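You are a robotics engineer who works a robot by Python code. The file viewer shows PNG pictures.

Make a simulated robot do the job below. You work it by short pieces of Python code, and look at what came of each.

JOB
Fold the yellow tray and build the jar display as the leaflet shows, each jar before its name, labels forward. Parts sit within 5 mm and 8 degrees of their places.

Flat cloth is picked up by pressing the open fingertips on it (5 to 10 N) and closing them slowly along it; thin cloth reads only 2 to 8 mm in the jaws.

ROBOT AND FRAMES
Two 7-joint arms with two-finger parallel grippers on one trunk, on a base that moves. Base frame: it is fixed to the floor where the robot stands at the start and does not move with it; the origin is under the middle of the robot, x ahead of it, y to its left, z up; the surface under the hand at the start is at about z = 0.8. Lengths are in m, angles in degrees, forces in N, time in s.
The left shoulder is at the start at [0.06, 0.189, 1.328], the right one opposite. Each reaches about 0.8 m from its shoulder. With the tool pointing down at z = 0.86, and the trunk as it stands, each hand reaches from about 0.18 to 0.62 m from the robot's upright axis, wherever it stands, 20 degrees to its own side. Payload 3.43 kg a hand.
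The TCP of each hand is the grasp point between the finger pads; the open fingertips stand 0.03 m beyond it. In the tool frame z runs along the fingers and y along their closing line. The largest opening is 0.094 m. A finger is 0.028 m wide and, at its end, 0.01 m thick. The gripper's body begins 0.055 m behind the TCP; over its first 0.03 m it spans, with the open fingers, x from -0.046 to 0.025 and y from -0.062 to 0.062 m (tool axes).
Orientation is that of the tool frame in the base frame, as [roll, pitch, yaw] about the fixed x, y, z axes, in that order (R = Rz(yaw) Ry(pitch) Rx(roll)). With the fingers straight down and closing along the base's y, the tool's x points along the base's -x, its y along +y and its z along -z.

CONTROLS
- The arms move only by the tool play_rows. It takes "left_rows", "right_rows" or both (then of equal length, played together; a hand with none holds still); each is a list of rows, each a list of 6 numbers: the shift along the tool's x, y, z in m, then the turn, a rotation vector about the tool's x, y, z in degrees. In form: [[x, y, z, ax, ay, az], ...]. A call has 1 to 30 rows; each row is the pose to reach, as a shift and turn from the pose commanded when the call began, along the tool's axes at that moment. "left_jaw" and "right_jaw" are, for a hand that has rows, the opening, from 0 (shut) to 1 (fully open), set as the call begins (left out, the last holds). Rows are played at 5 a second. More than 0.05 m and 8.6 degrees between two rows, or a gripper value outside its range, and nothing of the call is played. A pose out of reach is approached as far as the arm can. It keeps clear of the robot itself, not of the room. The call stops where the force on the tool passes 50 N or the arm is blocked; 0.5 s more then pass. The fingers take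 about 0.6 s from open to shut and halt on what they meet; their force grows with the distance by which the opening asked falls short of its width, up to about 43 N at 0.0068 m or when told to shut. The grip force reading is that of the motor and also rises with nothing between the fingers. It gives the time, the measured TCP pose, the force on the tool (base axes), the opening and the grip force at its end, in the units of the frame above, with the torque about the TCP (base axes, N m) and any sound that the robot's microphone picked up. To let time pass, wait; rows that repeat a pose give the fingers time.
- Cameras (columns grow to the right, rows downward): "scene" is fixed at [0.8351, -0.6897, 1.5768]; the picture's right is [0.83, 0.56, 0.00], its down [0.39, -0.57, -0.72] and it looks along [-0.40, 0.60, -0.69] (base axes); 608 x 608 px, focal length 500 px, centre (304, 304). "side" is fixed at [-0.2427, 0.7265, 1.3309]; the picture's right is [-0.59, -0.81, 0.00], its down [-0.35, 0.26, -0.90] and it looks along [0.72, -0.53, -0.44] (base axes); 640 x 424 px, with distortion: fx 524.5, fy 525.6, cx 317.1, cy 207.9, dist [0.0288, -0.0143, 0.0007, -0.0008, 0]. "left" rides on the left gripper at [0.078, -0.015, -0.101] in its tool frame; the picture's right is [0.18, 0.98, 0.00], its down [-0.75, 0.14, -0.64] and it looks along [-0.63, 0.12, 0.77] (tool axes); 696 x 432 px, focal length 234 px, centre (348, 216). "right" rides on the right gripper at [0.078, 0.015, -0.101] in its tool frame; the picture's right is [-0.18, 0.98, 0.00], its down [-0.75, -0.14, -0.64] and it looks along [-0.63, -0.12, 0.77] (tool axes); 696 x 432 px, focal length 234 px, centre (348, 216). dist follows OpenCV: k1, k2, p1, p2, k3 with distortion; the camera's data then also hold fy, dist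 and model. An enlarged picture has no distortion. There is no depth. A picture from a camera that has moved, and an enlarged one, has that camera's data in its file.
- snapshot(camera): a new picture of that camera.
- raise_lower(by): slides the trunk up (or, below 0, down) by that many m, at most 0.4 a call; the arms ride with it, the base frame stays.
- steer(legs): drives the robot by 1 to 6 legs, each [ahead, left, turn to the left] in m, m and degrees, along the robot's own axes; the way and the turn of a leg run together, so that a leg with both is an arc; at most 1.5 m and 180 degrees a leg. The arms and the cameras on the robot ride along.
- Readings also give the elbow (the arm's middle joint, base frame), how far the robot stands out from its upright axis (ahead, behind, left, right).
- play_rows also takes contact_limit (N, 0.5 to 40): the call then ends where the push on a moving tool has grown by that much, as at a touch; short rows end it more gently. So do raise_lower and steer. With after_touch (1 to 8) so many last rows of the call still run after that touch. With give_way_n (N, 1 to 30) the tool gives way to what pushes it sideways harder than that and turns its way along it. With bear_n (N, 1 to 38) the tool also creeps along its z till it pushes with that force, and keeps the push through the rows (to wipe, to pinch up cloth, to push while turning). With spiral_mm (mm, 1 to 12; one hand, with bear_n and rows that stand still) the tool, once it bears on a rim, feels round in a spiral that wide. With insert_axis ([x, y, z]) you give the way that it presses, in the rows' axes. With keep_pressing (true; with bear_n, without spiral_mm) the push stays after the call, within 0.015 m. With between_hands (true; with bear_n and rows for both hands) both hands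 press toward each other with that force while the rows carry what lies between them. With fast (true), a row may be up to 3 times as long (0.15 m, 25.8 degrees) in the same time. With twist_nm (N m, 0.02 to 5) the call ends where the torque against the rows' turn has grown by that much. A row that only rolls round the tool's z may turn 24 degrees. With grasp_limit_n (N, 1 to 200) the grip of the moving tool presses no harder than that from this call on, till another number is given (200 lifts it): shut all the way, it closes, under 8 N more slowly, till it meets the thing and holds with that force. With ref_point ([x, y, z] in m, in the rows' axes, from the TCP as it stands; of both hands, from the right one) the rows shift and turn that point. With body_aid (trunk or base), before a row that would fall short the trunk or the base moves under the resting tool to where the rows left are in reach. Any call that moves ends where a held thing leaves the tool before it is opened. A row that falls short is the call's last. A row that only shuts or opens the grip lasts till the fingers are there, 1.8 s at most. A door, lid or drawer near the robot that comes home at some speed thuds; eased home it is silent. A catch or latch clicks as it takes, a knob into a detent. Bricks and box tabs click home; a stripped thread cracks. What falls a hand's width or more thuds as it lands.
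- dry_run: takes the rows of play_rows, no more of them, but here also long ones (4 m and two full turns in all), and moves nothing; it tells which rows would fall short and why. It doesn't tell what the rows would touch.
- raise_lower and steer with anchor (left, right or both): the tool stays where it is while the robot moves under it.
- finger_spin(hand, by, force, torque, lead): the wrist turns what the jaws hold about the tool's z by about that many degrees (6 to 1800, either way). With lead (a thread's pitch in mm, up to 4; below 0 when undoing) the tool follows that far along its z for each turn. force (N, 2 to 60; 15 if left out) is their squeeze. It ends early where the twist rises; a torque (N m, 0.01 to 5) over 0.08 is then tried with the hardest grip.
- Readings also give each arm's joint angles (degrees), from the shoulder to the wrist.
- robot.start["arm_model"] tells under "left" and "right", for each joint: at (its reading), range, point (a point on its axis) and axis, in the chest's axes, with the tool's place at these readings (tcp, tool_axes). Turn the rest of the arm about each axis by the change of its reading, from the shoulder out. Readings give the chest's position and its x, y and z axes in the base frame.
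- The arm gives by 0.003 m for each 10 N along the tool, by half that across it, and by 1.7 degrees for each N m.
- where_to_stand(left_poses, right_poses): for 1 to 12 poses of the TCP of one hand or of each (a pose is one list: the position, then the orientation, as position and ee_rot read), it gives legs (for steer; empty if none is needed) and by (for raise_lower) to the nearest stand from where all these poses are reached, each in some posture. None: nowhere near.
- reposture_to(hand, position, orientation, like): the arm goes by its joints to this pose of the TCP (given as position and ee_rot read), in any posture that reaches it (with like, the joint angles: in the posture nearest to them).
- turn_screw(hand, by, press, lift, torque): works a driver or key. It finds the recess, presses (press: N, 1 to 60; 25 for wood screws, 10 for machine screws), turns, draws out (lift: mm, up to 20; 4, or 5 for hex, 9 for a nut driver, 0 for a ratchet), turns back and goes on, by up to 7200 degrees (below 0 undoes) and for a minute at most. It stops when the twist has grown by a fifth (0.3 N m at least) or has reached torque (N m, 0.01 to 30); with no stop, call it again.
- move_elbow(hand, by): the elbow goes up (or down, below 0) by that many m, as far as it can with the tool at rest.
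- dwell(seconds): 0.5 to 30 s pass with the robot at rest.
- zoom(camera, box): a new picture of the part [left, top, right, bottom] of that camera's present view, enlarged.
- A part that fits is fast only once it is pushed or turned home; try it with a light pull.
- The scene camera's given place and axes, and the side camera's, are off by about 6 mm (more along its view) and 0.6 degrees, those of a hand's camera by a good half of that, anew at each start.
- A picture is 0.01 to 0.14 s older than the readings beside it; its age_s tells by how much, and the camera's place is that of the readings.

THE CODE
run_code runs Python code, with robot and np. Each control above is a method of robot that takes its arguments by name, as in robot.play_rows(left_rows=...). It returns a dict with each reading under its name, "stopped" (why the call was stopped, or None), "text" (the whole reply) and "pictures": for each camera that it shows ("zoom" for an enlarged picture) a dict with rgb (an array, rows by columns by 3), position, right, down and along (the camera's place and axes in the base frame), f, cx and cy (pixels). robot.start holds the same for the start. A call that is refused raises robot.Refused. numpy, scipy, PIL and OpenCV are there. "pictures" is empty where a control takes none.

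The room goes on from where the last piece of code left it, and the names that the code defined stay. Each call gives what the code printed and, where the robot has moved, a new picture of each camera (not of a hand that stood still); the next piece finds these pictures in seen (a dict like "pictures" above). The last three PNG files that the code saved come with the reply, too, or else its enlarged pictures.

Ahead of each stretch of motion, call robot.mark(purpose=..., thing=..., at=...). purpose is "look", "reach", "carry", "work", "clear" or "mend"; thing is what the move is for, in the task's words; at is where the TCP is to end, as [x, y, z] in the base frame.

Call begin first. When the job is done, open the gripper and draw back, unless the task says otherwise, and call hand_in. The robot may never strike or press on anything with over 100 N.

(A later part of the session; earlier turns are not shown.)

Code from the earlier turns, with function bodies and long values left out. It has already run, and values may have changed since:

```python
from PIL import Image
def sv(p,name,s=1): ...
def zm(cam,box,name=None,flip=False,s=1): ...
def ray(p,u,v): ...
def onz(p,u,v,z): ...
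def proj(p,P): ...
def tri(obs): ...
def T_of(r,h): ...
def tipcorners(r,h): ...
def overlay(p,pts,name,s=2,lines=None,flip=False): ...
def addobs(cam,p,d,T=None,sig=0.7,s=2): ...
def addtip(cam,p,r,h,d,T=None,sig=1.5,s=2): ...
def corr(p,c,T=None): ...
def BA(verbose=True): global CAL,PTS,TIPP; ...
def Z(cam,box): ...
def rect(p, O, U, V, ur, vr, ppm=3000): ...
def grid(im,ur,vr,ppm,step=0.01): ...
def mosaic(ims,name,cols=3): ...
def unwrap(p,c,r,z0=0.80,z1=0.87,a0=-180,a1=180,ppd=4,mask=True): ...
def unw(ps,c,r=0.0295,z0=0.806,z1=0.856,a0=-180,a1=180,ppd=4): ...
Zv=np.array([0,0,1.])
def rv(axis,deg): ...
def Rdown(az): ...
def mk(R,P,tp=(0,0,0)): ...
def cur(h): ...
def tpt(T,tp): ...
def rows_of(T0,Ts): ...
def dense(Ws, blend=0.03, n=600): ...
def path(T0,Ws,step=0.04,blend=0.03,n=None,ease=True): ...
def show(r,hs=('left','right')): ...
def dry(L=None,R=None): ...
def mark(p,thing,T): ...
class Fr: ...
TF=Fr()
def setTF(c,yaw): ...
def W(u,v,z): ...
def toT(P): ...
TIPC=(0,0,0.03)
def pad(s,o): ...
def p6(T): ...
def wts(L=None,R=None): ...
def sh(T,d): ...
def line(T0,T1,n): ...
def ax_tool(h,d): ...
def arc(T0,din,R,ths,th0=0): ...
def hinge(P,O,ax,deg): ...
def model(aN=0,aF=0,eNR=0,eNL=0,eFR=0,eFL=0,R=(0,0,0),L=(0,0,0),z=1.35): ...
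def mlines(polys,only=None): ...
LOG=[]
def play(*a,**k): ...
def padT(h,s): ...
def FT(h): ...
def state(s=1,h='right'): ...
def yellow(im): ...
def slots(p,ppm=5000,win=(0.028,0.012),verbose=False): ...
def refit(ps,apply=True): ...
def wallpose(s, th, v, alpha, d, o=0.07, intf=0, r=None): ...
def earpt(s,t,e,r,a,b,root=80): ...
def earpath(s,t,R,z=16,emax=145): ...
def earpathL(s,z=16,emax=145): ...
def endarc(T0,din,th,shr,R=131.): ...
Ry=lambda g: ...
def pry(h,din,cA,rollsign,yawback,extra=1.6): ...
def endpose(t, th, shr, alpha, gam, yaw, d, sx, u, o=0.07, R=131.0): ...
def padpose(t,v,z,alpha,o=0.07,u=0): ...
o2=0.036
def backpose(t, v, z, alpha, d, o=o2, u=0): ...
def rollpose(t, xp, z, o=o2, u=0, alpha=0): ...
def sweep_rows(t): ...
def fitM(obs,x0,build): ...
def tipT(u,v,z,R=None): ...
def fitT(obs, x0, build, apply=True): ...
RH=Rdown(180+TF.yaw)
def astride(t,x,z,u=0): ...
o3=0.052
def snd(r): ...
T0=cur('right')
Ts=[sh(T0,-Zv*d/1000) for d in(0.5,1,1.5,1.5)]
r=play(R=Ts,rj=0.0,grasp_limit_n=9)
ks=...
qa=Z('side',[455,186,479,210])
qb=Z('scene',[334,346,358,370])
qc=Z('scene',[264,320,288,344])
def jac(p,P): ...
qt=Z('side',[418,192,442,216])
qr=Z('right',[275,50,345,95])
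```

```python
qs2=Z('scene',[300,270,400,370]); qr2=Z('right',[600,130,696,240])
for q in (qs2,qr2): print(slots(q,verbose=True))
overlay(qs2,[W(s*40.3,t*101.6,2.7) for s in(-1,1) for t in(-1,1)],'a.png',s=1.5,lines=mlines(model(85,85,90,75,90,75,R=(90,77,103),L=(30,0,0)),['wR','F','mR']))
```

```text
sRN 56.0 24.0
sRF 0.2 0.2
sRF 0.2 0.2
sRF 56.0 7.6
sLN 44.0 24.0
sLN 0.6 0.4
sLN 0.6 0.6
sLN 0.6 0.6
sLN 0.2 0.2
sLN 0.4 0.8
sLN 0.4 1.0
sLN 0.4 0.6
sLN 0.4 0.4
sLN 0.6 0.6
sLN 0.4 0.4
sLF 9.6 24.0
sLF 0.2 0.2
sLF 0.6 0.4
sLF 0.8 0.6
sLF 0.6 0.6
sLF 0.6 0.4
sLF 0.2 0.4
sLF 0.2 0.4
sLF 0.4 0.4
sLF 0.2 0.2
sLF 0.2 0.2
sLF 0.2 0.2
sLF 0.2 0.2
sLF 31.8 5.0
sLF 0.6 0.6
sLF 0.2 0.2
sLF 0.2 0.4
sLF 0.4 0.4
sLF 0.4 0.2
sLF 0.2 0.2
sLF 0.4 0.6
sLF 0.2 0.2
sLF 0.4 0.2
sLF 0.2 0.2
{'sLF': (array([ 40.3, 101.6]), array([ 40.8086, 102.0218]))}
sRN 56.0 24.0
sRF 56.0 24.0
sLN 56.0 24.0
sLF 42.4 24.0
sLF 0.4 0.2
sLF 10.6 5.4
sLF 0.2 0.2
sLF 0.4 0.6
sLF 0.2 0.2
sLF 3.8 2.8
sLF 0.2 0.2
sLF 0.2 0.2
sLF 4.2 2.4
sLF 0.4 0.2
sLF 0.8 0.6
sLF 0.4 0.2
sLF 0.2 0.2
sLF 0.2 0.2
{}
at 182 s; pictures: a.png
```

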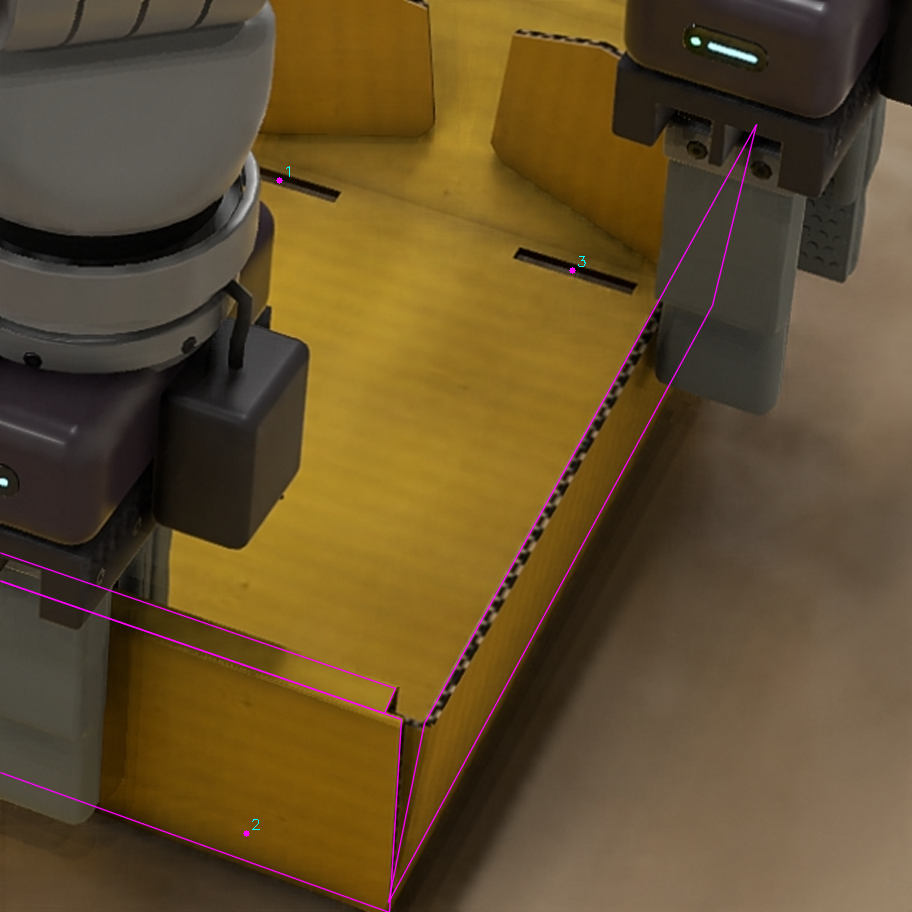

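```python
T0=cur('right')
Ts=[sh(T0,Zv*d/1000) for d in(2,4.5,7)]
mark('work','right inner flap tabs into the base slots',astride(-1,3.25,40))
r=play(R=Ts,rj=0.027); snd(r)
print(FT('right'),toT(tpt(cur('right'),TIPC)))
qa=Z('side',[418,192,442,216]); qd=Z('side',[400,150,490,230]); qr=Z('right',[280,25,400,165])
```

```text
t 182.8 stopped: None
 right pos [0.4566, -0.1413, 0.8466] rot [-172.8, 0.1, -171.8] F [0.4, 0.0, 0.7] M [0.02, 0.01, -0.02] open 0.0271 grip 0.0 
  right joints allow a turn about the tool's z of: [330.0, -130.0]
extra: []
[ 0.4 -0.1  0.7] [  -5.3 -109.8   16.8]
at 183 s; pictures: scene, right, side, 396_zoom.png, 397_zoom.png, 398_zoom.png
```

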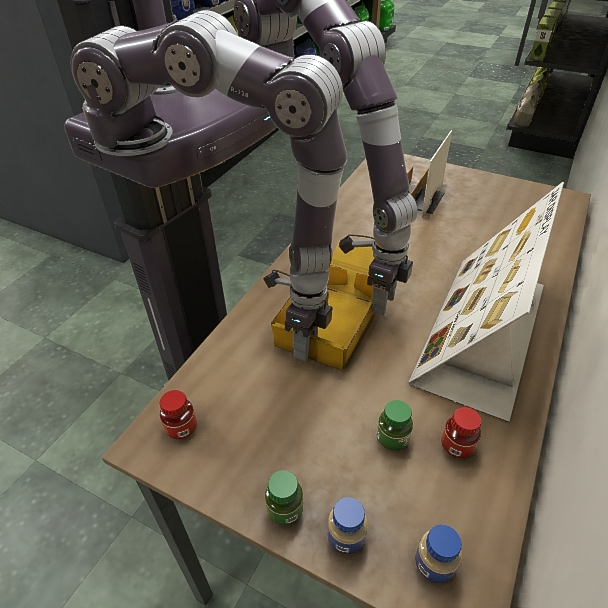

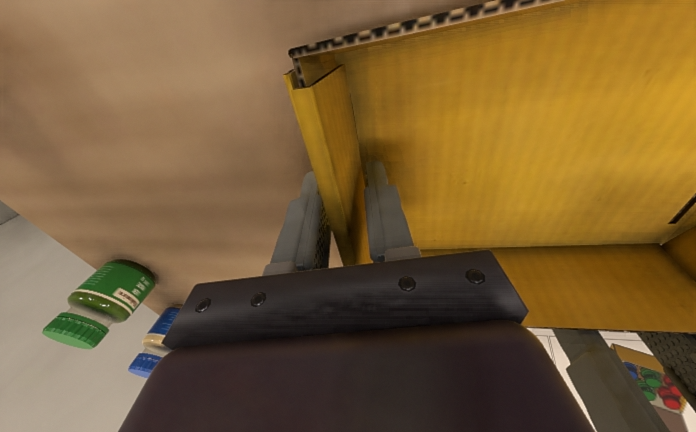

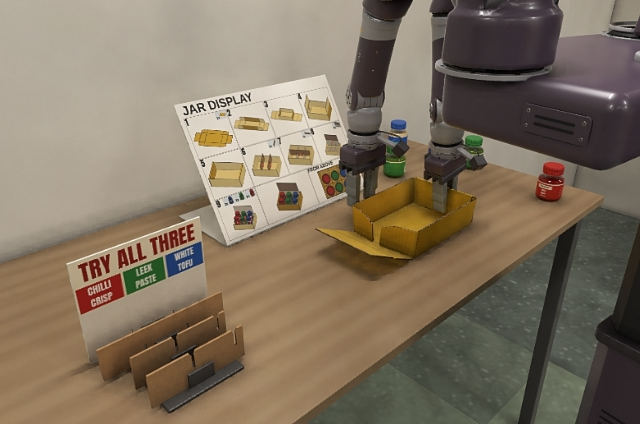

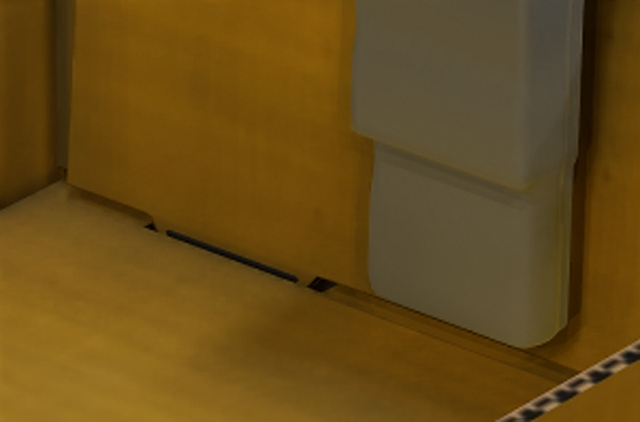

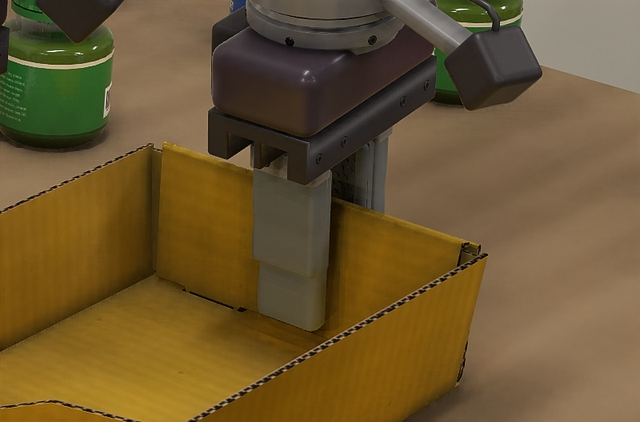

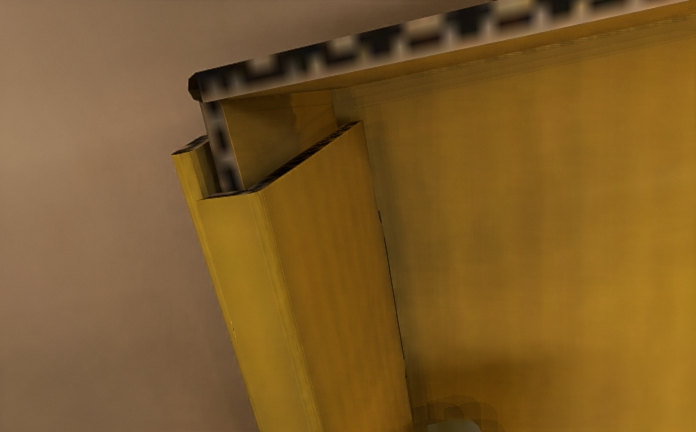

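```python
qd=Z('side',[305,185,435,275]); qs=Z('scene',[325,225,415,315])
M=model(85,85,90,75,90,75,R=(90,77,103),L=(28,0,0))
overlay(qs,None,'a.png',s=1.5,lines=mlines(M,['wL','mL','fL','eNL','eFL']))
overlay(qd,None,'b.png',s=1.6,lines=mlines(M,['wL','mL','fL','eNL','eFL','N','F']))
```

```text
at 183 s; pictures: a.png, b.png
```

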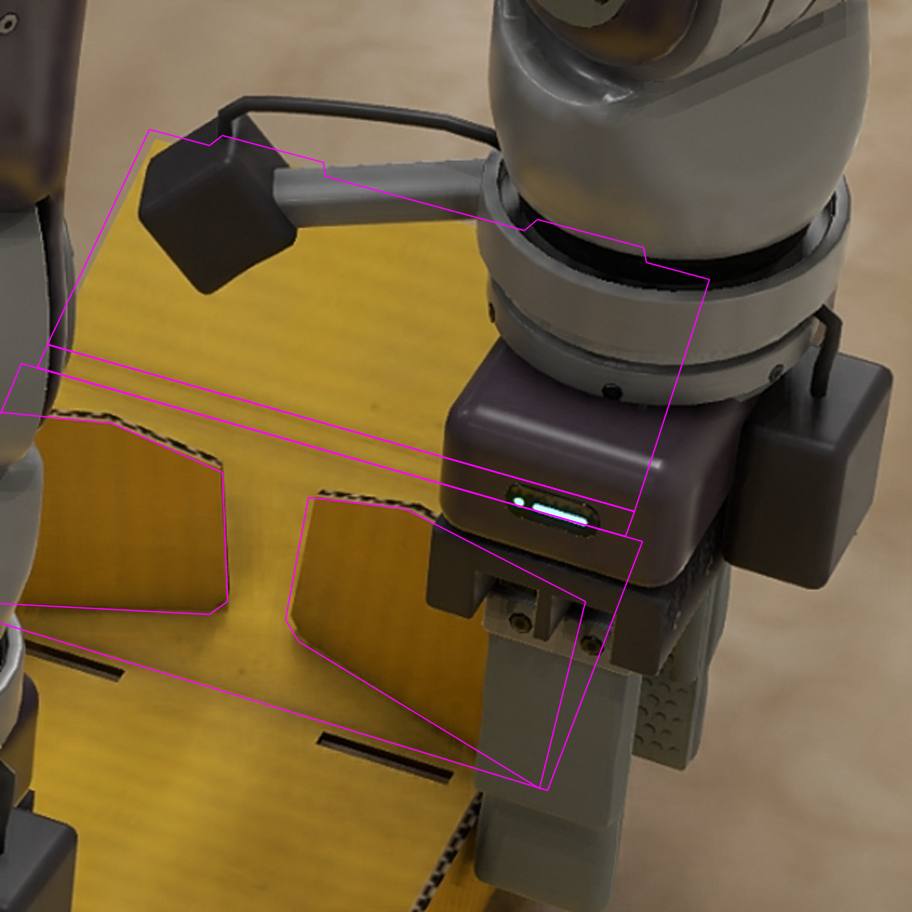

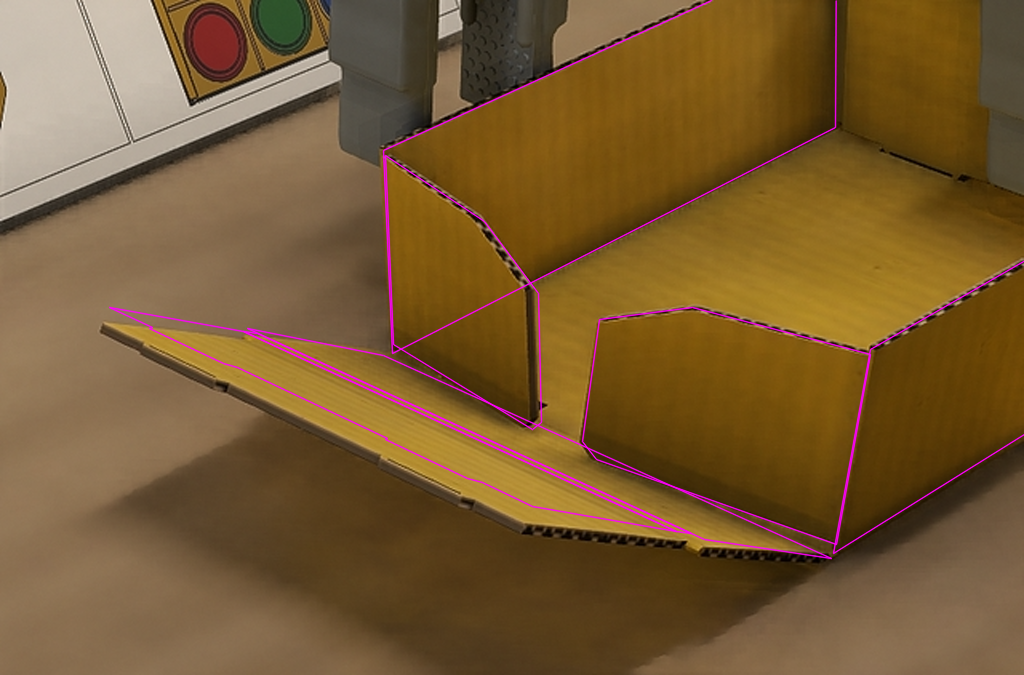

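```python
k=1.6
M=fitM([(qd,'fL',2,(102/k,329/k)),(qd,'fL',11,(524/k,531/k)),(qd,'wL',3,(700/k,552/k))],[25,0],lambda x:model(85,85,90,75,90,75,R=(90,77,103),L=(x[0],x[1],0)))
eL=M['fL'][2]; print(eL)
A=backpose(1,eL[1]+12,eL[2]-4,20,13)
Lw=[tipT(114,75,48),mk(rv(TF.U,-16)@RH,W(112,272,44),TIPC),A]
L=path(cur('left'),Lw,step=0.035,blend=0.04)
for T in L: print(toT(tpt(T,(0,-(o2/2+0.01),0.03))),toT(tpt(T,(0,(o2/2+0.01),0.03))))
R_=line(cur('right'),astride(-1,3.5,45),5)
dry(L=L,R=R_); 
```

```text
[25.1  0.5] [ 0.  0.  0. -0. -0. -0.]
[ 70.5    226.3733  57.4613]
[108.5  40.8  47.5] [109.3  96.8  47.5]
[113.8  64.9  48.3] [113.8 120.9  46.8]
[113.5  96.9  48.7] [113.5 152.8  44.8]
[113.2 129.   49.3] [113.2 184.6  42.8]
[112.8 161.1  49.9] [112.8 216.4  40.9]
[112.5 193.3  50.6] [112.5 248.1  39.1]
[109.8 222.9  51. ] [109.8 277.1  37.1]
[ 94.5 238.9  50.1] [ 94.5 292.6  34.2]
[ 65.9 240.5  47.4] [ 65.9 293.8  30.4]
[ 33.  237.2  44.3] [ 33.  290.2  26.3]
[  9.9 234.9  42.2] [  9.9 287.6  23.3]
[  0.  233.9  41.2] [  0.  286.5  22.1]
every row is in reach
at 183 s; pictures: scene, side
```

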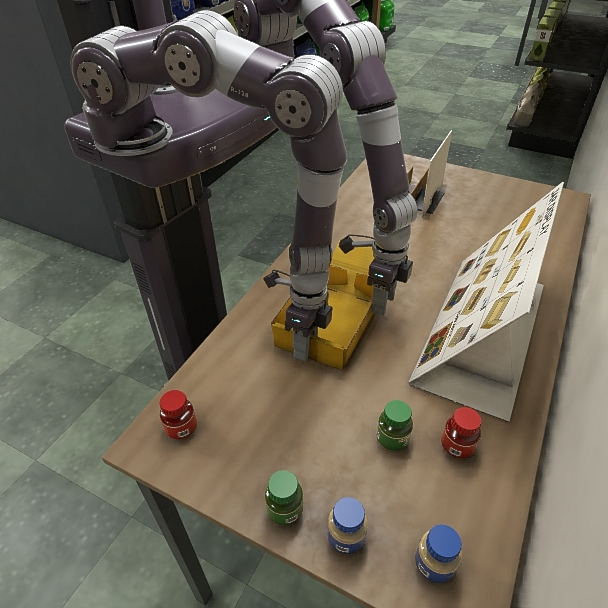

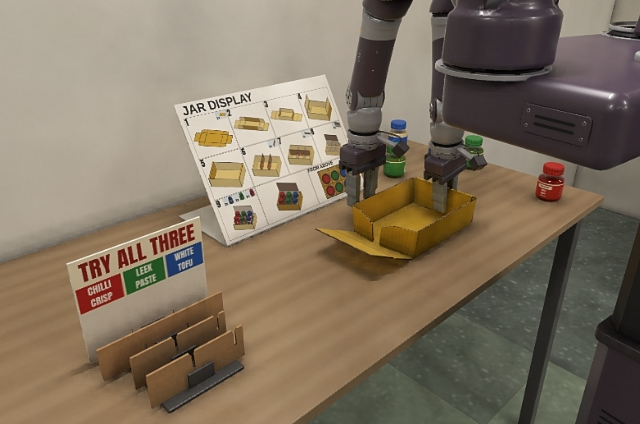

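```python
mark('reach','left end flap of the yellow tray',L[-1])
r=play(L=L,R=R_,lj=o2); snd(r)
print(toT(tpt(cur('right'),TIPC)),toT(tpt(cur('left'),(0,-(o2/2+0.01),0.03))))
T0=cur('right')
mark('work','right inner flap tabs into the base slots',astride(-1,3.5,38))
r=play(R=[astride(-1,3.5,45)]*1,rj=0.0,grasp_limit_n=9); snd(r)
print(FT('right'),toT(tpt(cur('right'),TIPC)))
qa=Z('side',[418,192,442,216]); qr=Z('right',[280,25,400,165])
```

```text
t 185.8 stopped: None
 left pos [0.4069, 0.2313, 0.8596] rot [-160.0, 0.0, -171.5] F [0.3, 0.5, 0.1] M [0.04, 0.01, -0.01] open 0.0363 grip 0.0
 right pos [0.4632, -0.138, 0.8751] rot [-179.8, -0.2, -171.8] F [-0.1, -1.5, -1.0] M [0.02, 0.0, -0.01] open 0.0271 grip 0.0 
  left joints allow a turn about the tool's z of: [110.0, -300.0] | right joints allow a turn about the tool's z of: [330.0, -330.0]
extra: []
[   1.6 -103.9   45.1] [  0.1 233.2  41. ]
t 187.1 stopped: None
 right pos [0.4614, -0.1393, 0.874] rot [-179.9, 0.0, -171.4] F [-0.2, -0.7, 0.0] M [-0.05, 0.0, 0.01] open 0.0092 grip 12.5 
  right joints allow a turn about the tool's z of: [330.0, -330.0]
extra: []
[-0.3 -0.7  0. ] [  -0.3 -104.8   44. ]
at 187 s; pictures: scene, right, left, side, 406_zoom.png, 407_zoom.png
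```

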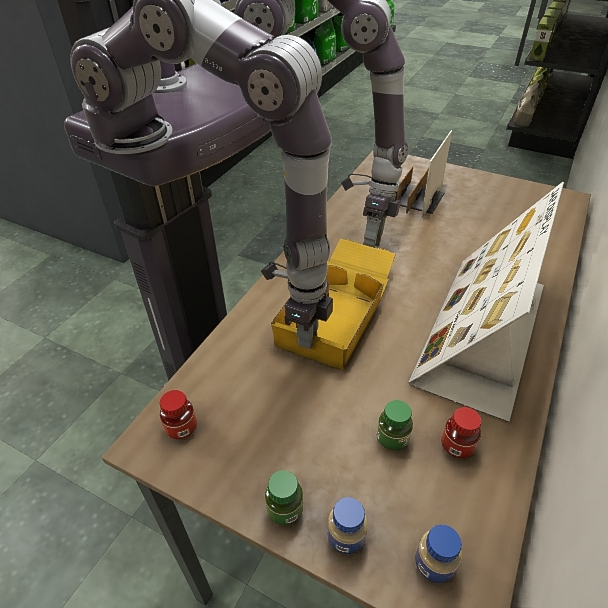

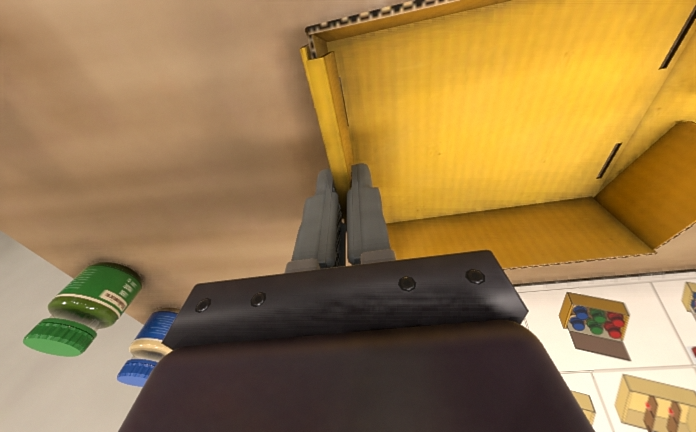

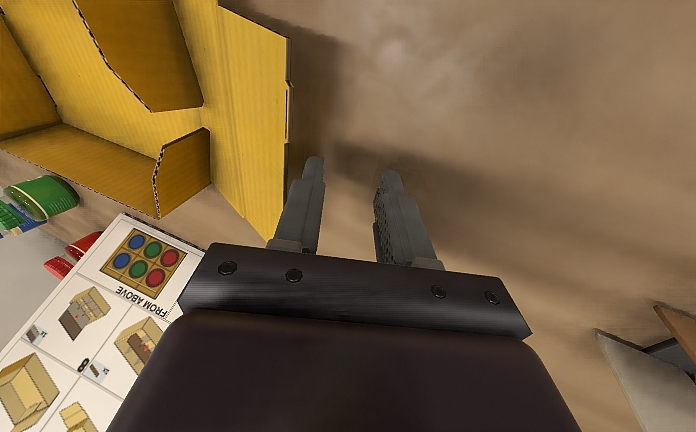

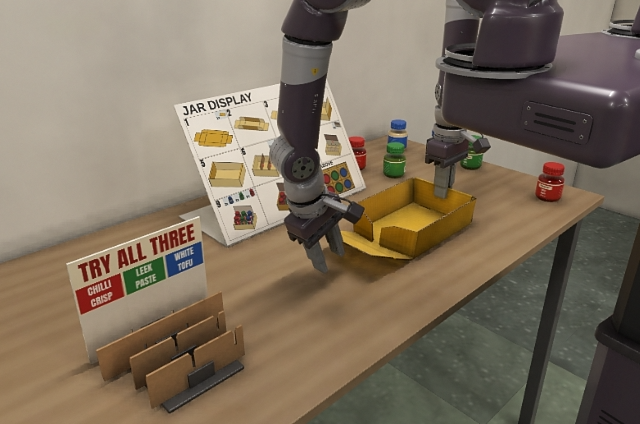

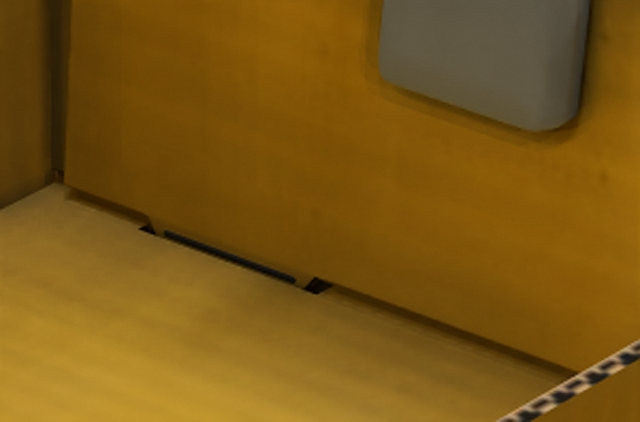

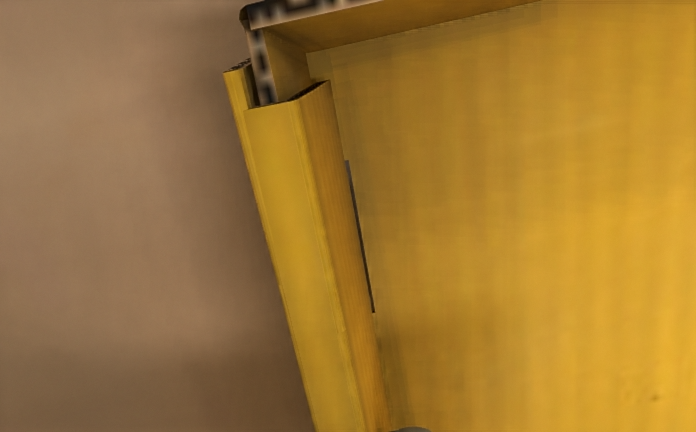

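```python
T0=cur('right')
r=play(R=[T0]*6,bear_n=36,keep_pressing=True); snd(r)
print(FT('right'),toT(tpt(cur('right'),TIPC)))
qa=Z('side',[418,192,442,216]); qr=Z('right',[280,25,400,165]); qb=Z('scene',[334,346,358,370])
```

```text
t 188.5 stopped: None
 right pos [0.4595, -0.139, 0.8698] rot [180.0, 0.4, -171.6] F [0.1, -0.9, 33.8] M [-0.13, 0.07, 0.0] open 0.0092 grip 8.5 
  right joints allow a turn about the tool's z of: [330.0, -330.0] | heard: click, click
extra: ['heard: click, click']
[-0.  -0.9 33.8] [  -1.9 -104.2   39.8]
at 189 s; pictures: scene, right, side, 410_zoom.png, 411_zoom.png, 412_zoom.png
```

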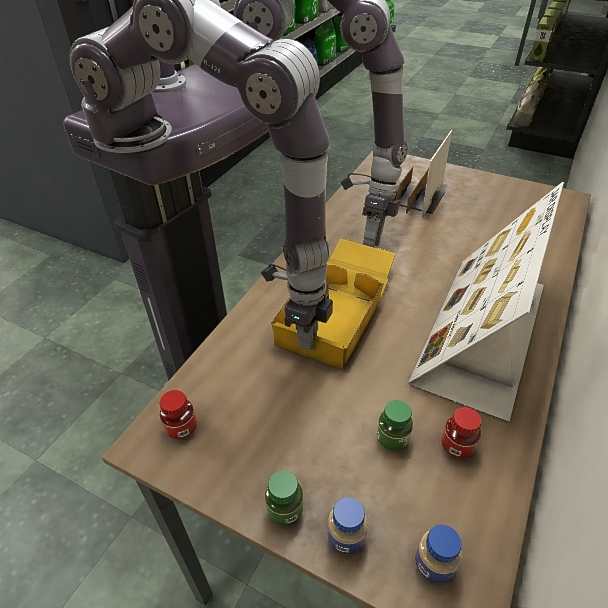

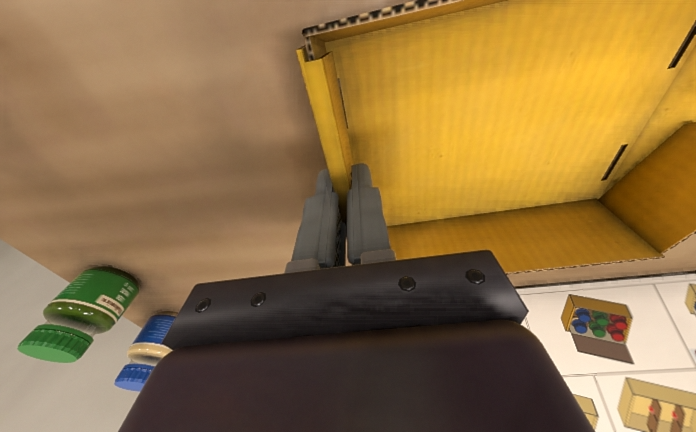

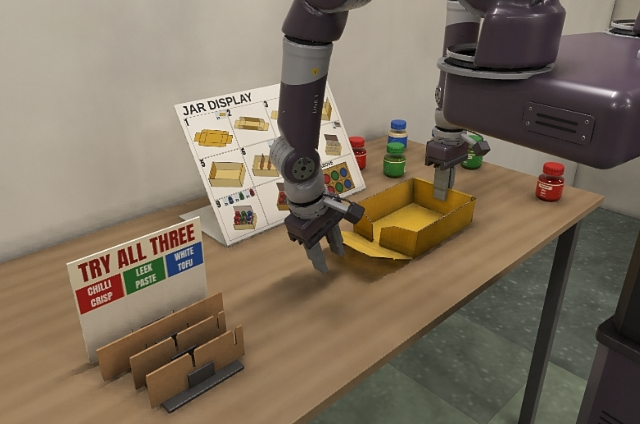

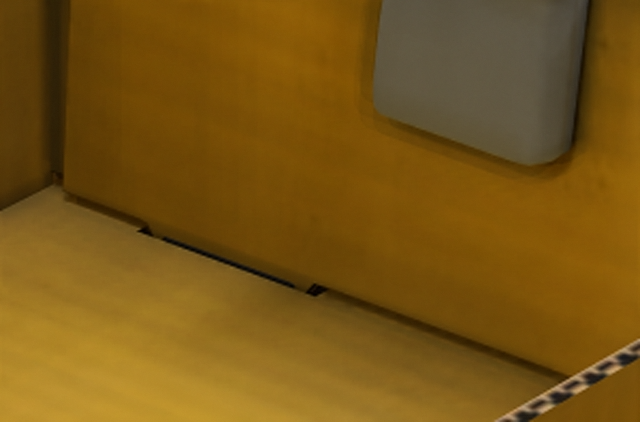

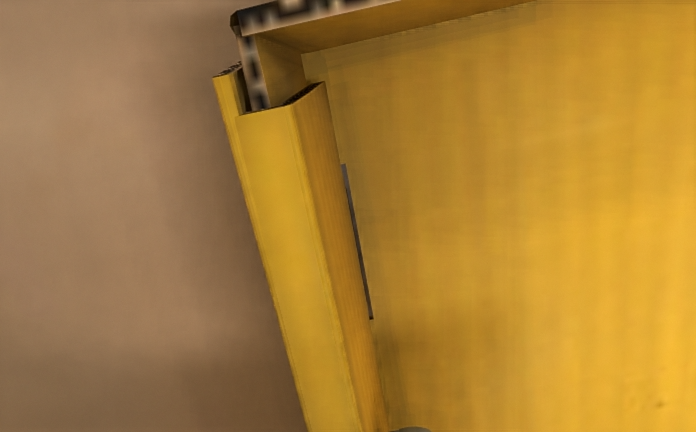

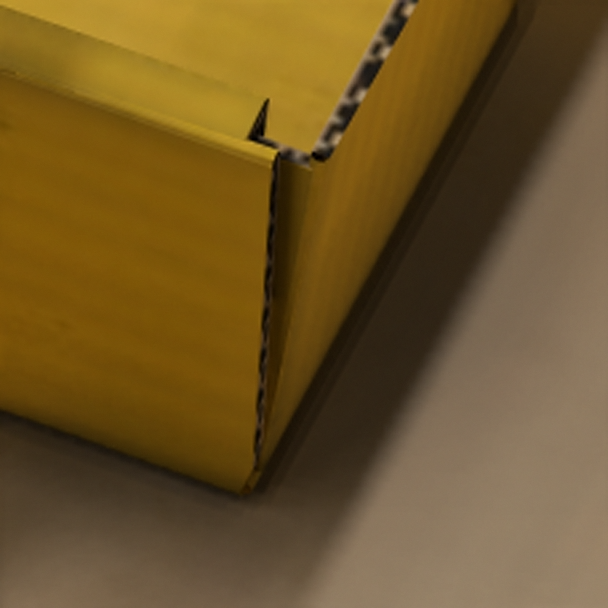

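```python
def sw(t,th):
    f=np.clip((th-25)/(80-25),0,1)
    return backpose(t,108+131*np.cos(np.radians(th))-1.0,1.35+131*np.sin(np.radians(th)),20*(1-f),13+3*f)
L=[backpose(1,232,55,20,13)]+[sw(1,th) for th in(25.5,28,32,36,40)]
mark('work','left end wall and inner flap of the yellow tray',L[-1])
r=play(L=L); snd(r)
print(FT('left'),FT('right'))
qd=Z('side',[305,165,435,265]); ql=Z('left',[100,0,400,260])
```

```text
t 190.1 stopped: None
 left pos [0.4103, 0.2016, 0.8949] rot [-165.5, -0.2, -171.6] F [-0.4, 2.4, 0.6] M [0.06, -0.01, 0.06] open 0.036 grip 0.1 
  left joints allow a turn about the tool's z of: [120.0, -310.0]
extra: []
[-0.   2.4  0.6] [-1.3 -0.6 35.9]
at 190 s; pictures: scene, left, side, 415_zoom.png, 416_zoom.png
```

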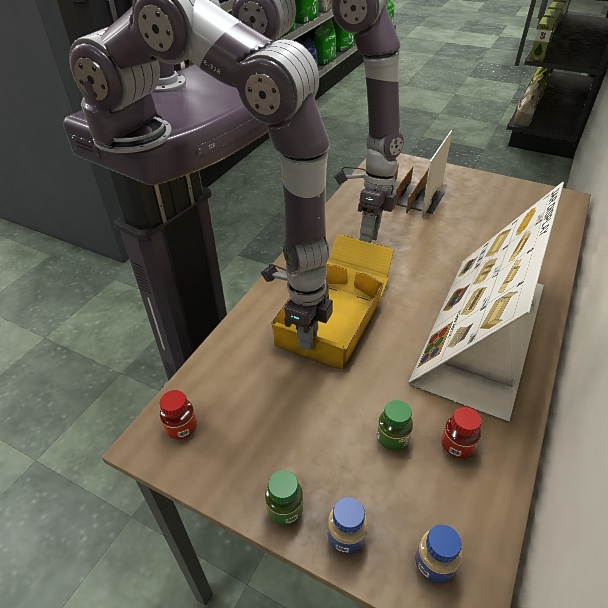

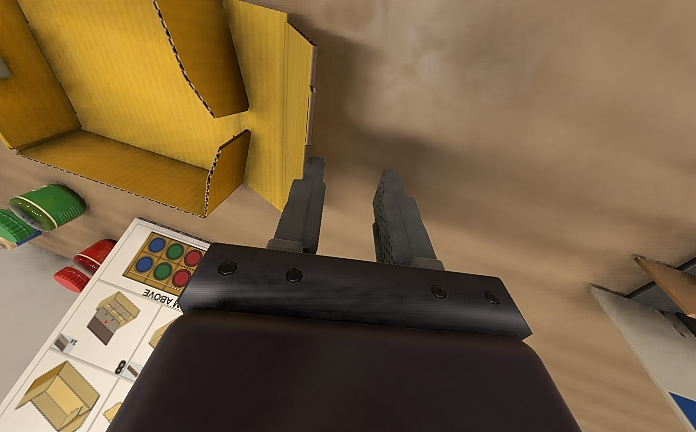

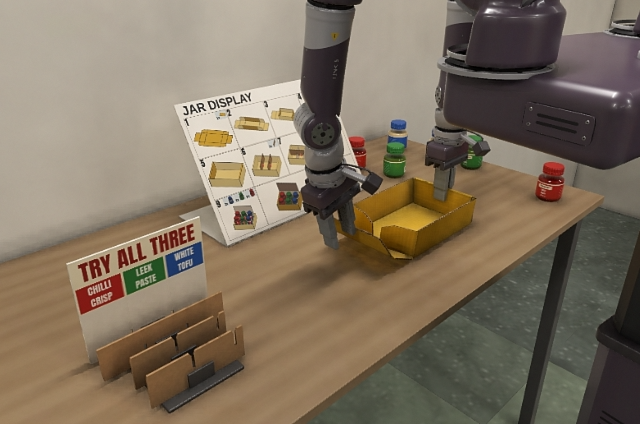

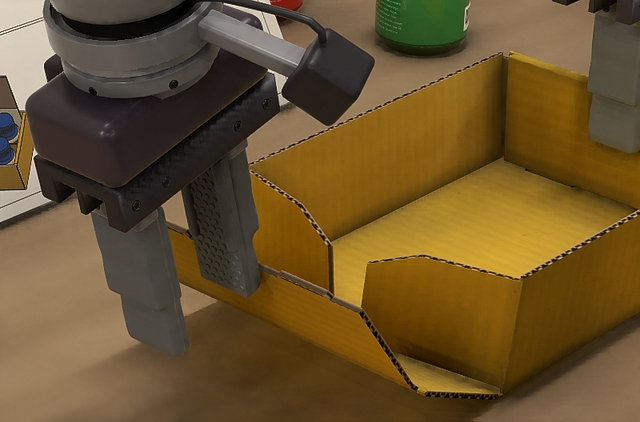

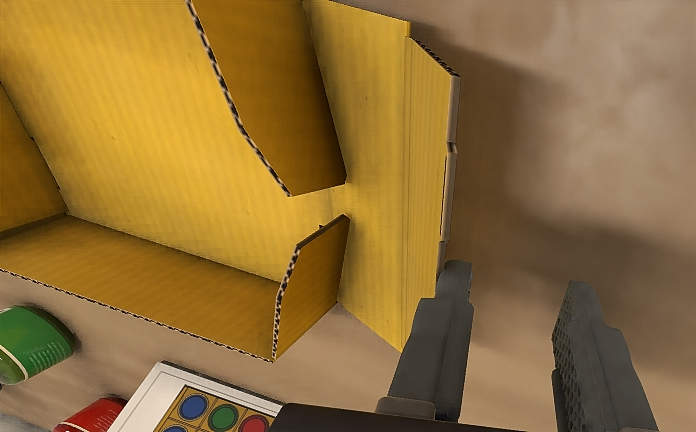

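```python
print(toT(tpt(cur('left'),TIPC)))
def tl(t,v,z,al,u=0): return mk(rv(TF.U,-t*al)@RH,W(u,t*v,z),TIPC)
T0=cur('left')
L=[sh(T0,Zv*0.003),sh(T0,Zv*0.010),sh(T0,Zv*0.02-TF.V*0.004)]
L+=path(L[-1],[tl(1,190,98,7),tl(1,143,80,0),tl(1,142,42,0)],step=0.025,blend=0.025,ease=False)
L+=[tl(1,v,41,0) for v in(137,128,120,115,114)]
for T in L: print(toT(tpt(T,TIPC)))
dry(L=L);
```

```text
[ -1.1 232.4  65.9]
[ -1.1 232.4  68.9]
[ -1.1 232.4  75.9]
[ -1.1 228.4  85.9]
[ -0.5 208.7  92. ]
[ -0.1 189.1  94.5]
[ -0.  169.2  90. ]
[  0.  151.   81.2]
[  0.  142.8  64.5]
[  0. 142.  42.]
[  0. 137.  41.]
[  0. 128.  41.]
[  0. 120.  41.]
[  0. 115.  41.]
[  0. 114.  41.]
every row is in reach
at 190 s; pictures: scene, side
```

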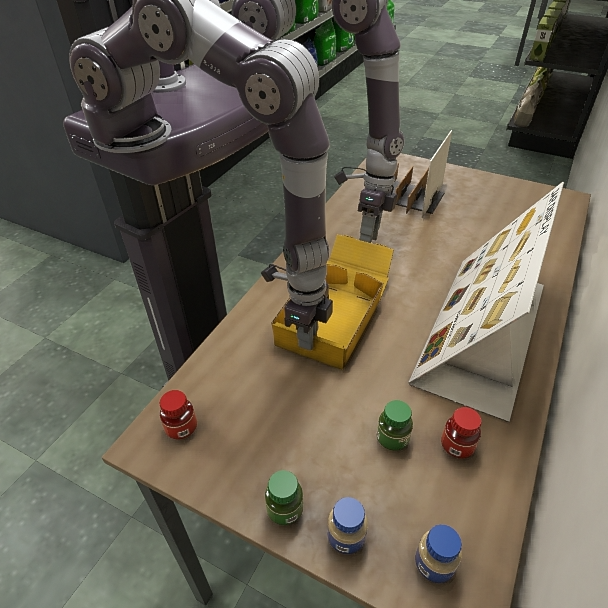

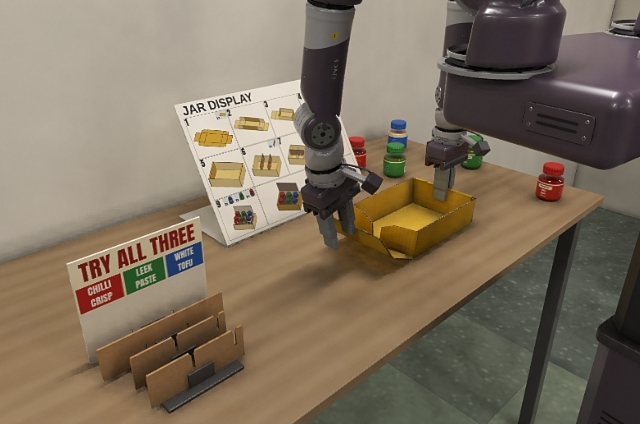

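```python
for a,b in[((290,196),(367,261)),((298,248),(332,244))]:
    P=tri([(ql,*a),(qd,*b)]); P=P[0] if isinstance(P,tuple) else P; print(toT(P))
for uv,z in[((290,196),52),((298,248),52),((346,181),14),((349,216),14)]:
    print(toT(onz(ql,*uv,0.8+z/1000)))
```

```text
[-13.4 129.8  57. ]
[  9.2 129.   57.3]
[-10.9 125.6  52. ]
[ 13.2 125.2  52. ]
[ -9.4 128.   14. ]
[  8.7 128.2  14. ]
at 190 s; pictures: none, as the robot has not moved
```

```python
L=[sh(T0,Zv*0.003),sh(T0,Zv*0.010),sh(T0,Zv*0.02-TF.V*0.004)]
L+=path(L[-1],[tl(1,190,98,7),tl(1,147,80,0),tl(1,145,38,0)],step=0.025,blend=0.025,ease=False)
L+=[tl(1,v,z,0) for v,z in((142,33),(135,32),(126,32),(118,32),(114.5,32),(114,32))]
mark('work','left ears of the yellow tray',L[-1])
r=play(L=L,lj=0.001); snd(r)
print(FT('left'),FT('right'),toT(tpt(cur('left'),TIPC)))
qd=Z('side',[305,165,435,265]); qs=Z('scene',[325,225,415,315])
```

```text
t 193.6 stopped: None
 left pos [0.4298, 0.0776, 0.8625] rot [-179.8, 0.3, -171.6] F [0.1, 0.5, 0.7] M [0.03, 0.0, -0.01] open 0.0 grip 32.8 
  left joints allow a turn about the tool's z of: [360.0, -300.0]
extra: []
[0.2 0.5 0.7] [-0.9 -0.4 35.4] [  0.3 114.3  32.5]
at 194 s; pictures: scene, left, side, 421_zoom.png, 422_zoom.png
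```

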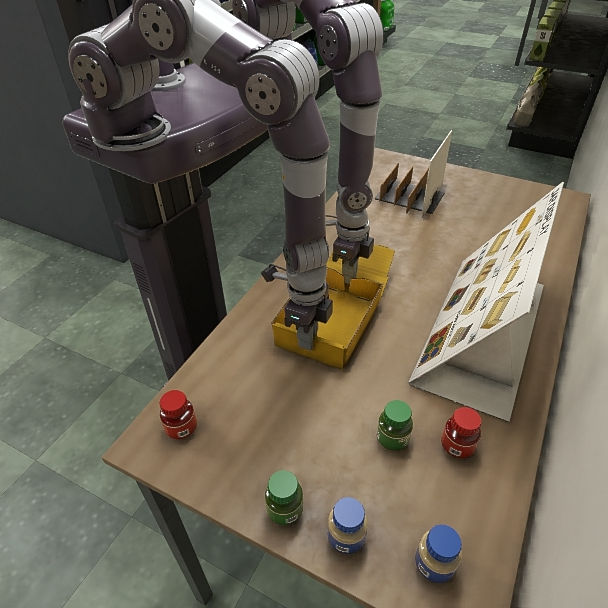

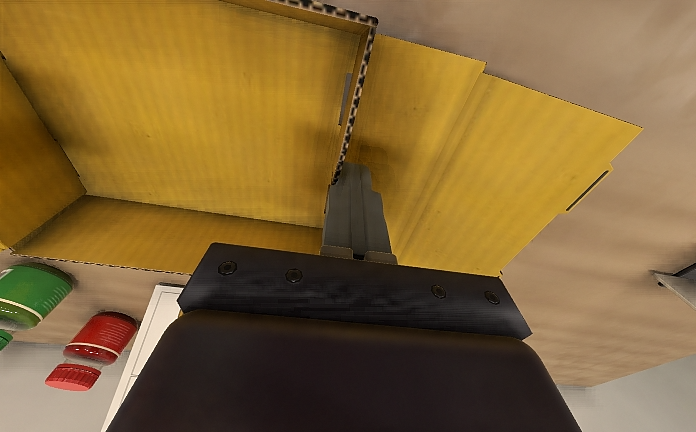

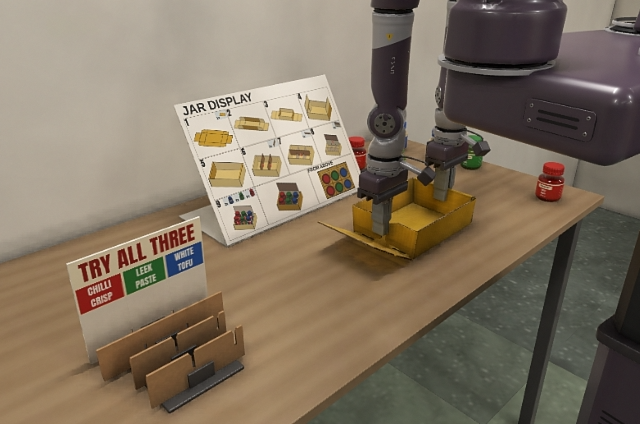

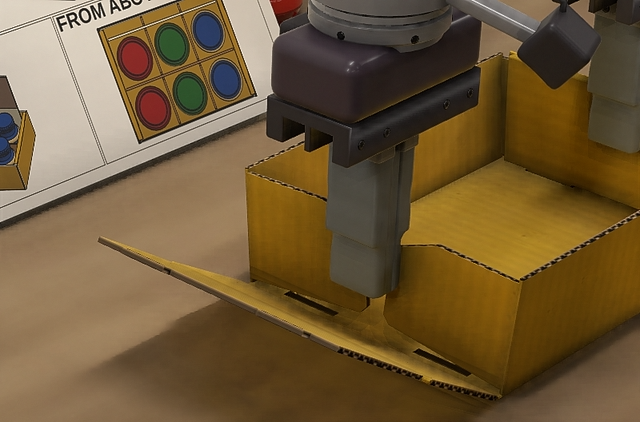

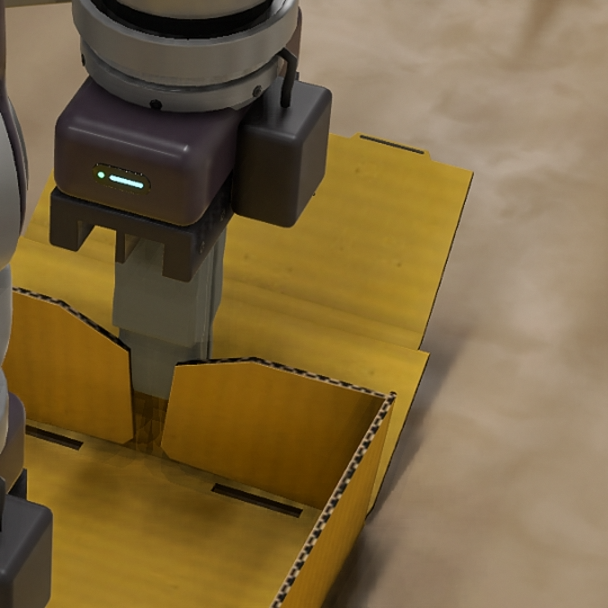

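```python
M=fitM([(qd,'fL',2,(98,240)),(qd,'fL',11,(339,350)),(qd,'wL',3,(432,383)),(qs,'fL',2,(473,172)),(qs,'wL',2,(429,352)),(qs,'eFL',3,(176,365)),(qs,'eFL',2,(162,443)),(qs,'eNL',3,(130,349)),(qs,'F',2,(393,395)),(qd,'N',2,(520,281)),(qd,'F',2,(247,170))],[30,0,85,85,90,90],lambda x:model(x[2],x[3],90,x[4],90,x[5],R=(90,85,95),L=(x[0],x[1],0)))
print(M['fL'][2],M['eFL'].round(1),M['eNL'].round(1))
```

```text
[31.3  1.2 84.6 84.8 91.1 91. ] [ 2. -1.  0. -0. -1. -3. -1.  4. -2.  5.  1. -1. -0.  2.  1.  1. -1.  2.  2.  0.  1. -1.]
[ 70.5    219.2418  70.5199] [[ 76.5 105.    4. ]
 [  8.8 103.8  10.2]
 [  4.7 103.8  14.6]
 [  8.1 103.8  52.4]
 [ 33.7 104.2  62.6]
 [ 81.8 105.   61.8]] [[-76.6 105.    4. ]
 [ -8.9 103.7  10.5]
 [ -4.8 103.6  14.9]
 [ -8.4 103.6  52.7]
 [-33.9 104.1  62.8]
 [-82.  105.   61.8]]
at 194 s; pictures: none, as the robot has not moved
```

```python
A=backpose(1,227,66,18,13)
L=path(cur('left'),[tl(1,128,54,0),tl(1,165,88,5),tl(1,215,96,12),tl(1,259,82,18),sh(A,TF.V*0.004)],step=0.028,blend=0.025)
L=L[:-1]+[A]+[sw(1,th) for th in(31.5,34,38,42,46)]
for T in L: print(toT(tpt(T,(0,-(o2/2+0.01),0.03))),toT(tpt(T,(0,(o2/2+0.01),0.03))))
mark('work','left end wall and inner flap of the yellow tray',L[-1])
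r=play(L=L,lj=o2); snd(r)
print(FT('left'),FT('right'))
qd=Z('side',[305,165,435,265]); ql=Z('left',[100,0,400,260])
```

```text
[ 0.2 92.1 41.6] [  0.2 148.1  41.5]
[  0.  104.8  58.4] [  0.  160.8  57.8]
[  0.  123.6  76.9] [  0.  179.5  73.8]
[  0.  144.9  90.5] [  0.  200.6  84.6]
[ -0.  169.1  97.5] [ -0.  224.3  88.3]
[ -0.  193.7  98.8] [ -0.  248.3  86.4]
[ -0.  217.8  94.2] [ -0.  271.6  78.7]
[  0.  229.9  79.4] [  0.  283.2  62.1]
[  0.  228.1  61.5] [  0.  281.4  44.2]
[  0.  223.   53.6] [  0.  276.2  36.3]
[ -0.  214.6  57.1] [  0.  268.   40.1]
[ -0.  211.7  61.7] [ -0.  265.4  45.6]
[  0.  206.6  68.8] [  0.  260.6  54. ]
[  0.  201.   75.5] [ -0.  255.4  62.1]
[  0.  195.   81.8] [  0.  249.7  69.8]
t 197.6 stopped: None
 left pos [0.4152, 0.1882, 0.9047] rot [-167.5, -0.3, -171.5] F [-0.5, -0.1, 1.0] M [-0.01, -0.01, -0.02] open 0.0358 grip 0.0 
  left joints allow a turn about the tool's z of: [120.0, -310.0]
extra: []
[-0.5 -0.   1. ] [-0.5 -1.2 36.9]
at 198 s; pictures: scene, left, side, 425_zoom.png, 426_zoom.png
```

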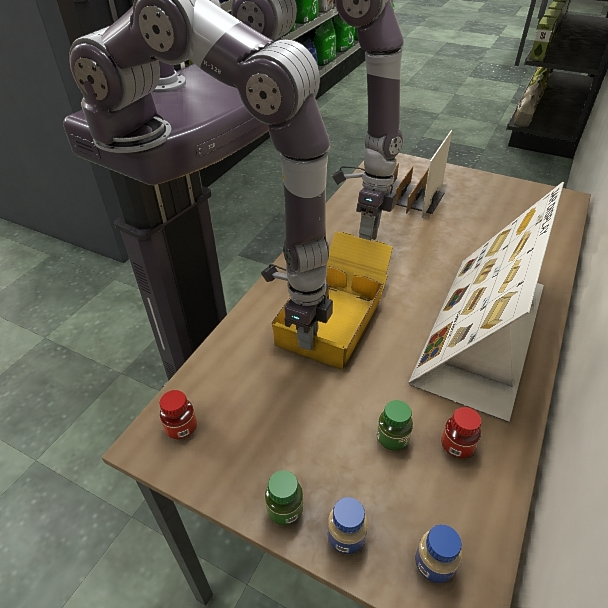

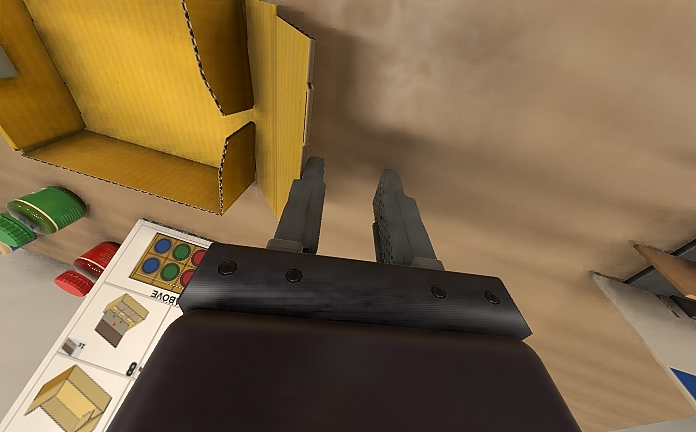

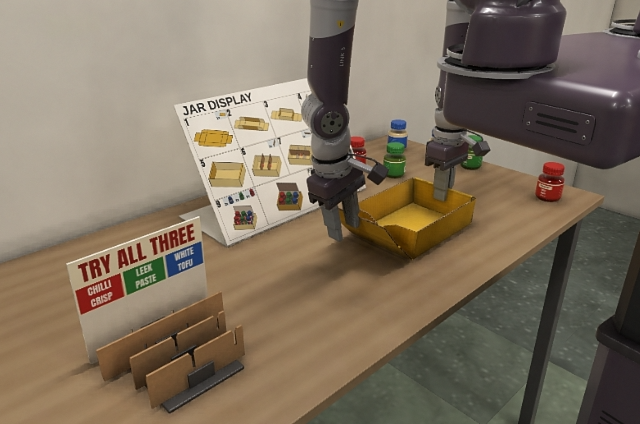

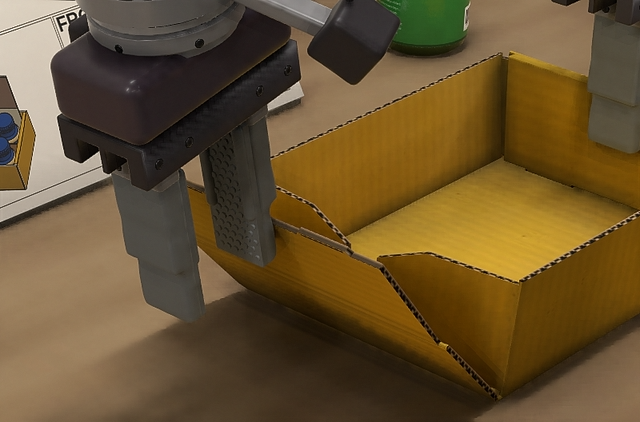

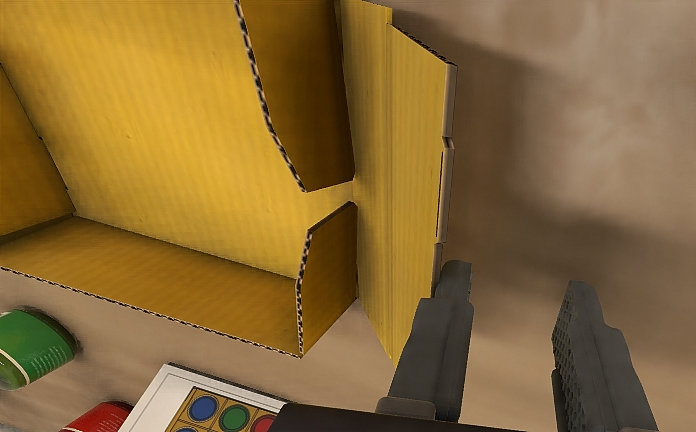

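```python
def sw3(t,th):
    f=np.clip((th-25)/(80-25),0,1)
    return backpose(t,108+131*np.cos(np.radians(th))-1.0,1.35+131*np.sin(np.radians(th)),20*(1-f),13+3*f,o=o3)
L=[sw3(1,th) for th in(52,58,65,72,79,85)]+[rollpose(1,xp,z,o=o3) for xp,z in[(-8,113.5),(3.2,110),(13.5,105.5),(21,99),(27,90),(30.5,80),(32,72),(32,68)]]
mark('work','left end wall and inner flap of the yellow tray',L[-1])
r=play(L=L,lj=o3); snd(r)
print(FT('left'),FT('right'),toT(tpt(cur('left'),(0,-o3/2,0.03))))
qd=Z('side',[325,165,435,265]); ql=Z('left',[230,0,480,220]); qs=Z('scene',[325,235,415,325])
```

```text
t 200.7 stopped: None
 left pos [0.4316, 0.0655, 0.9005] rot [179.9, 0.2, -171.7] F [-1.8, -0.3, 2.0] M [-0.11, 0.03, 0.03] open 0.0523 grip 0.2 
  left joints allow a turn about the tool's z of: [200.0, -300.0]
extra: []
[-1.8 -0.   2. ] [ 0.1 -0.1 35.4] [ 0.2 76.2 70.5]
at 201 s; pictures: scene, left, side, 429_zoom.png, 430_zoom.png, 431_zoom.png
```

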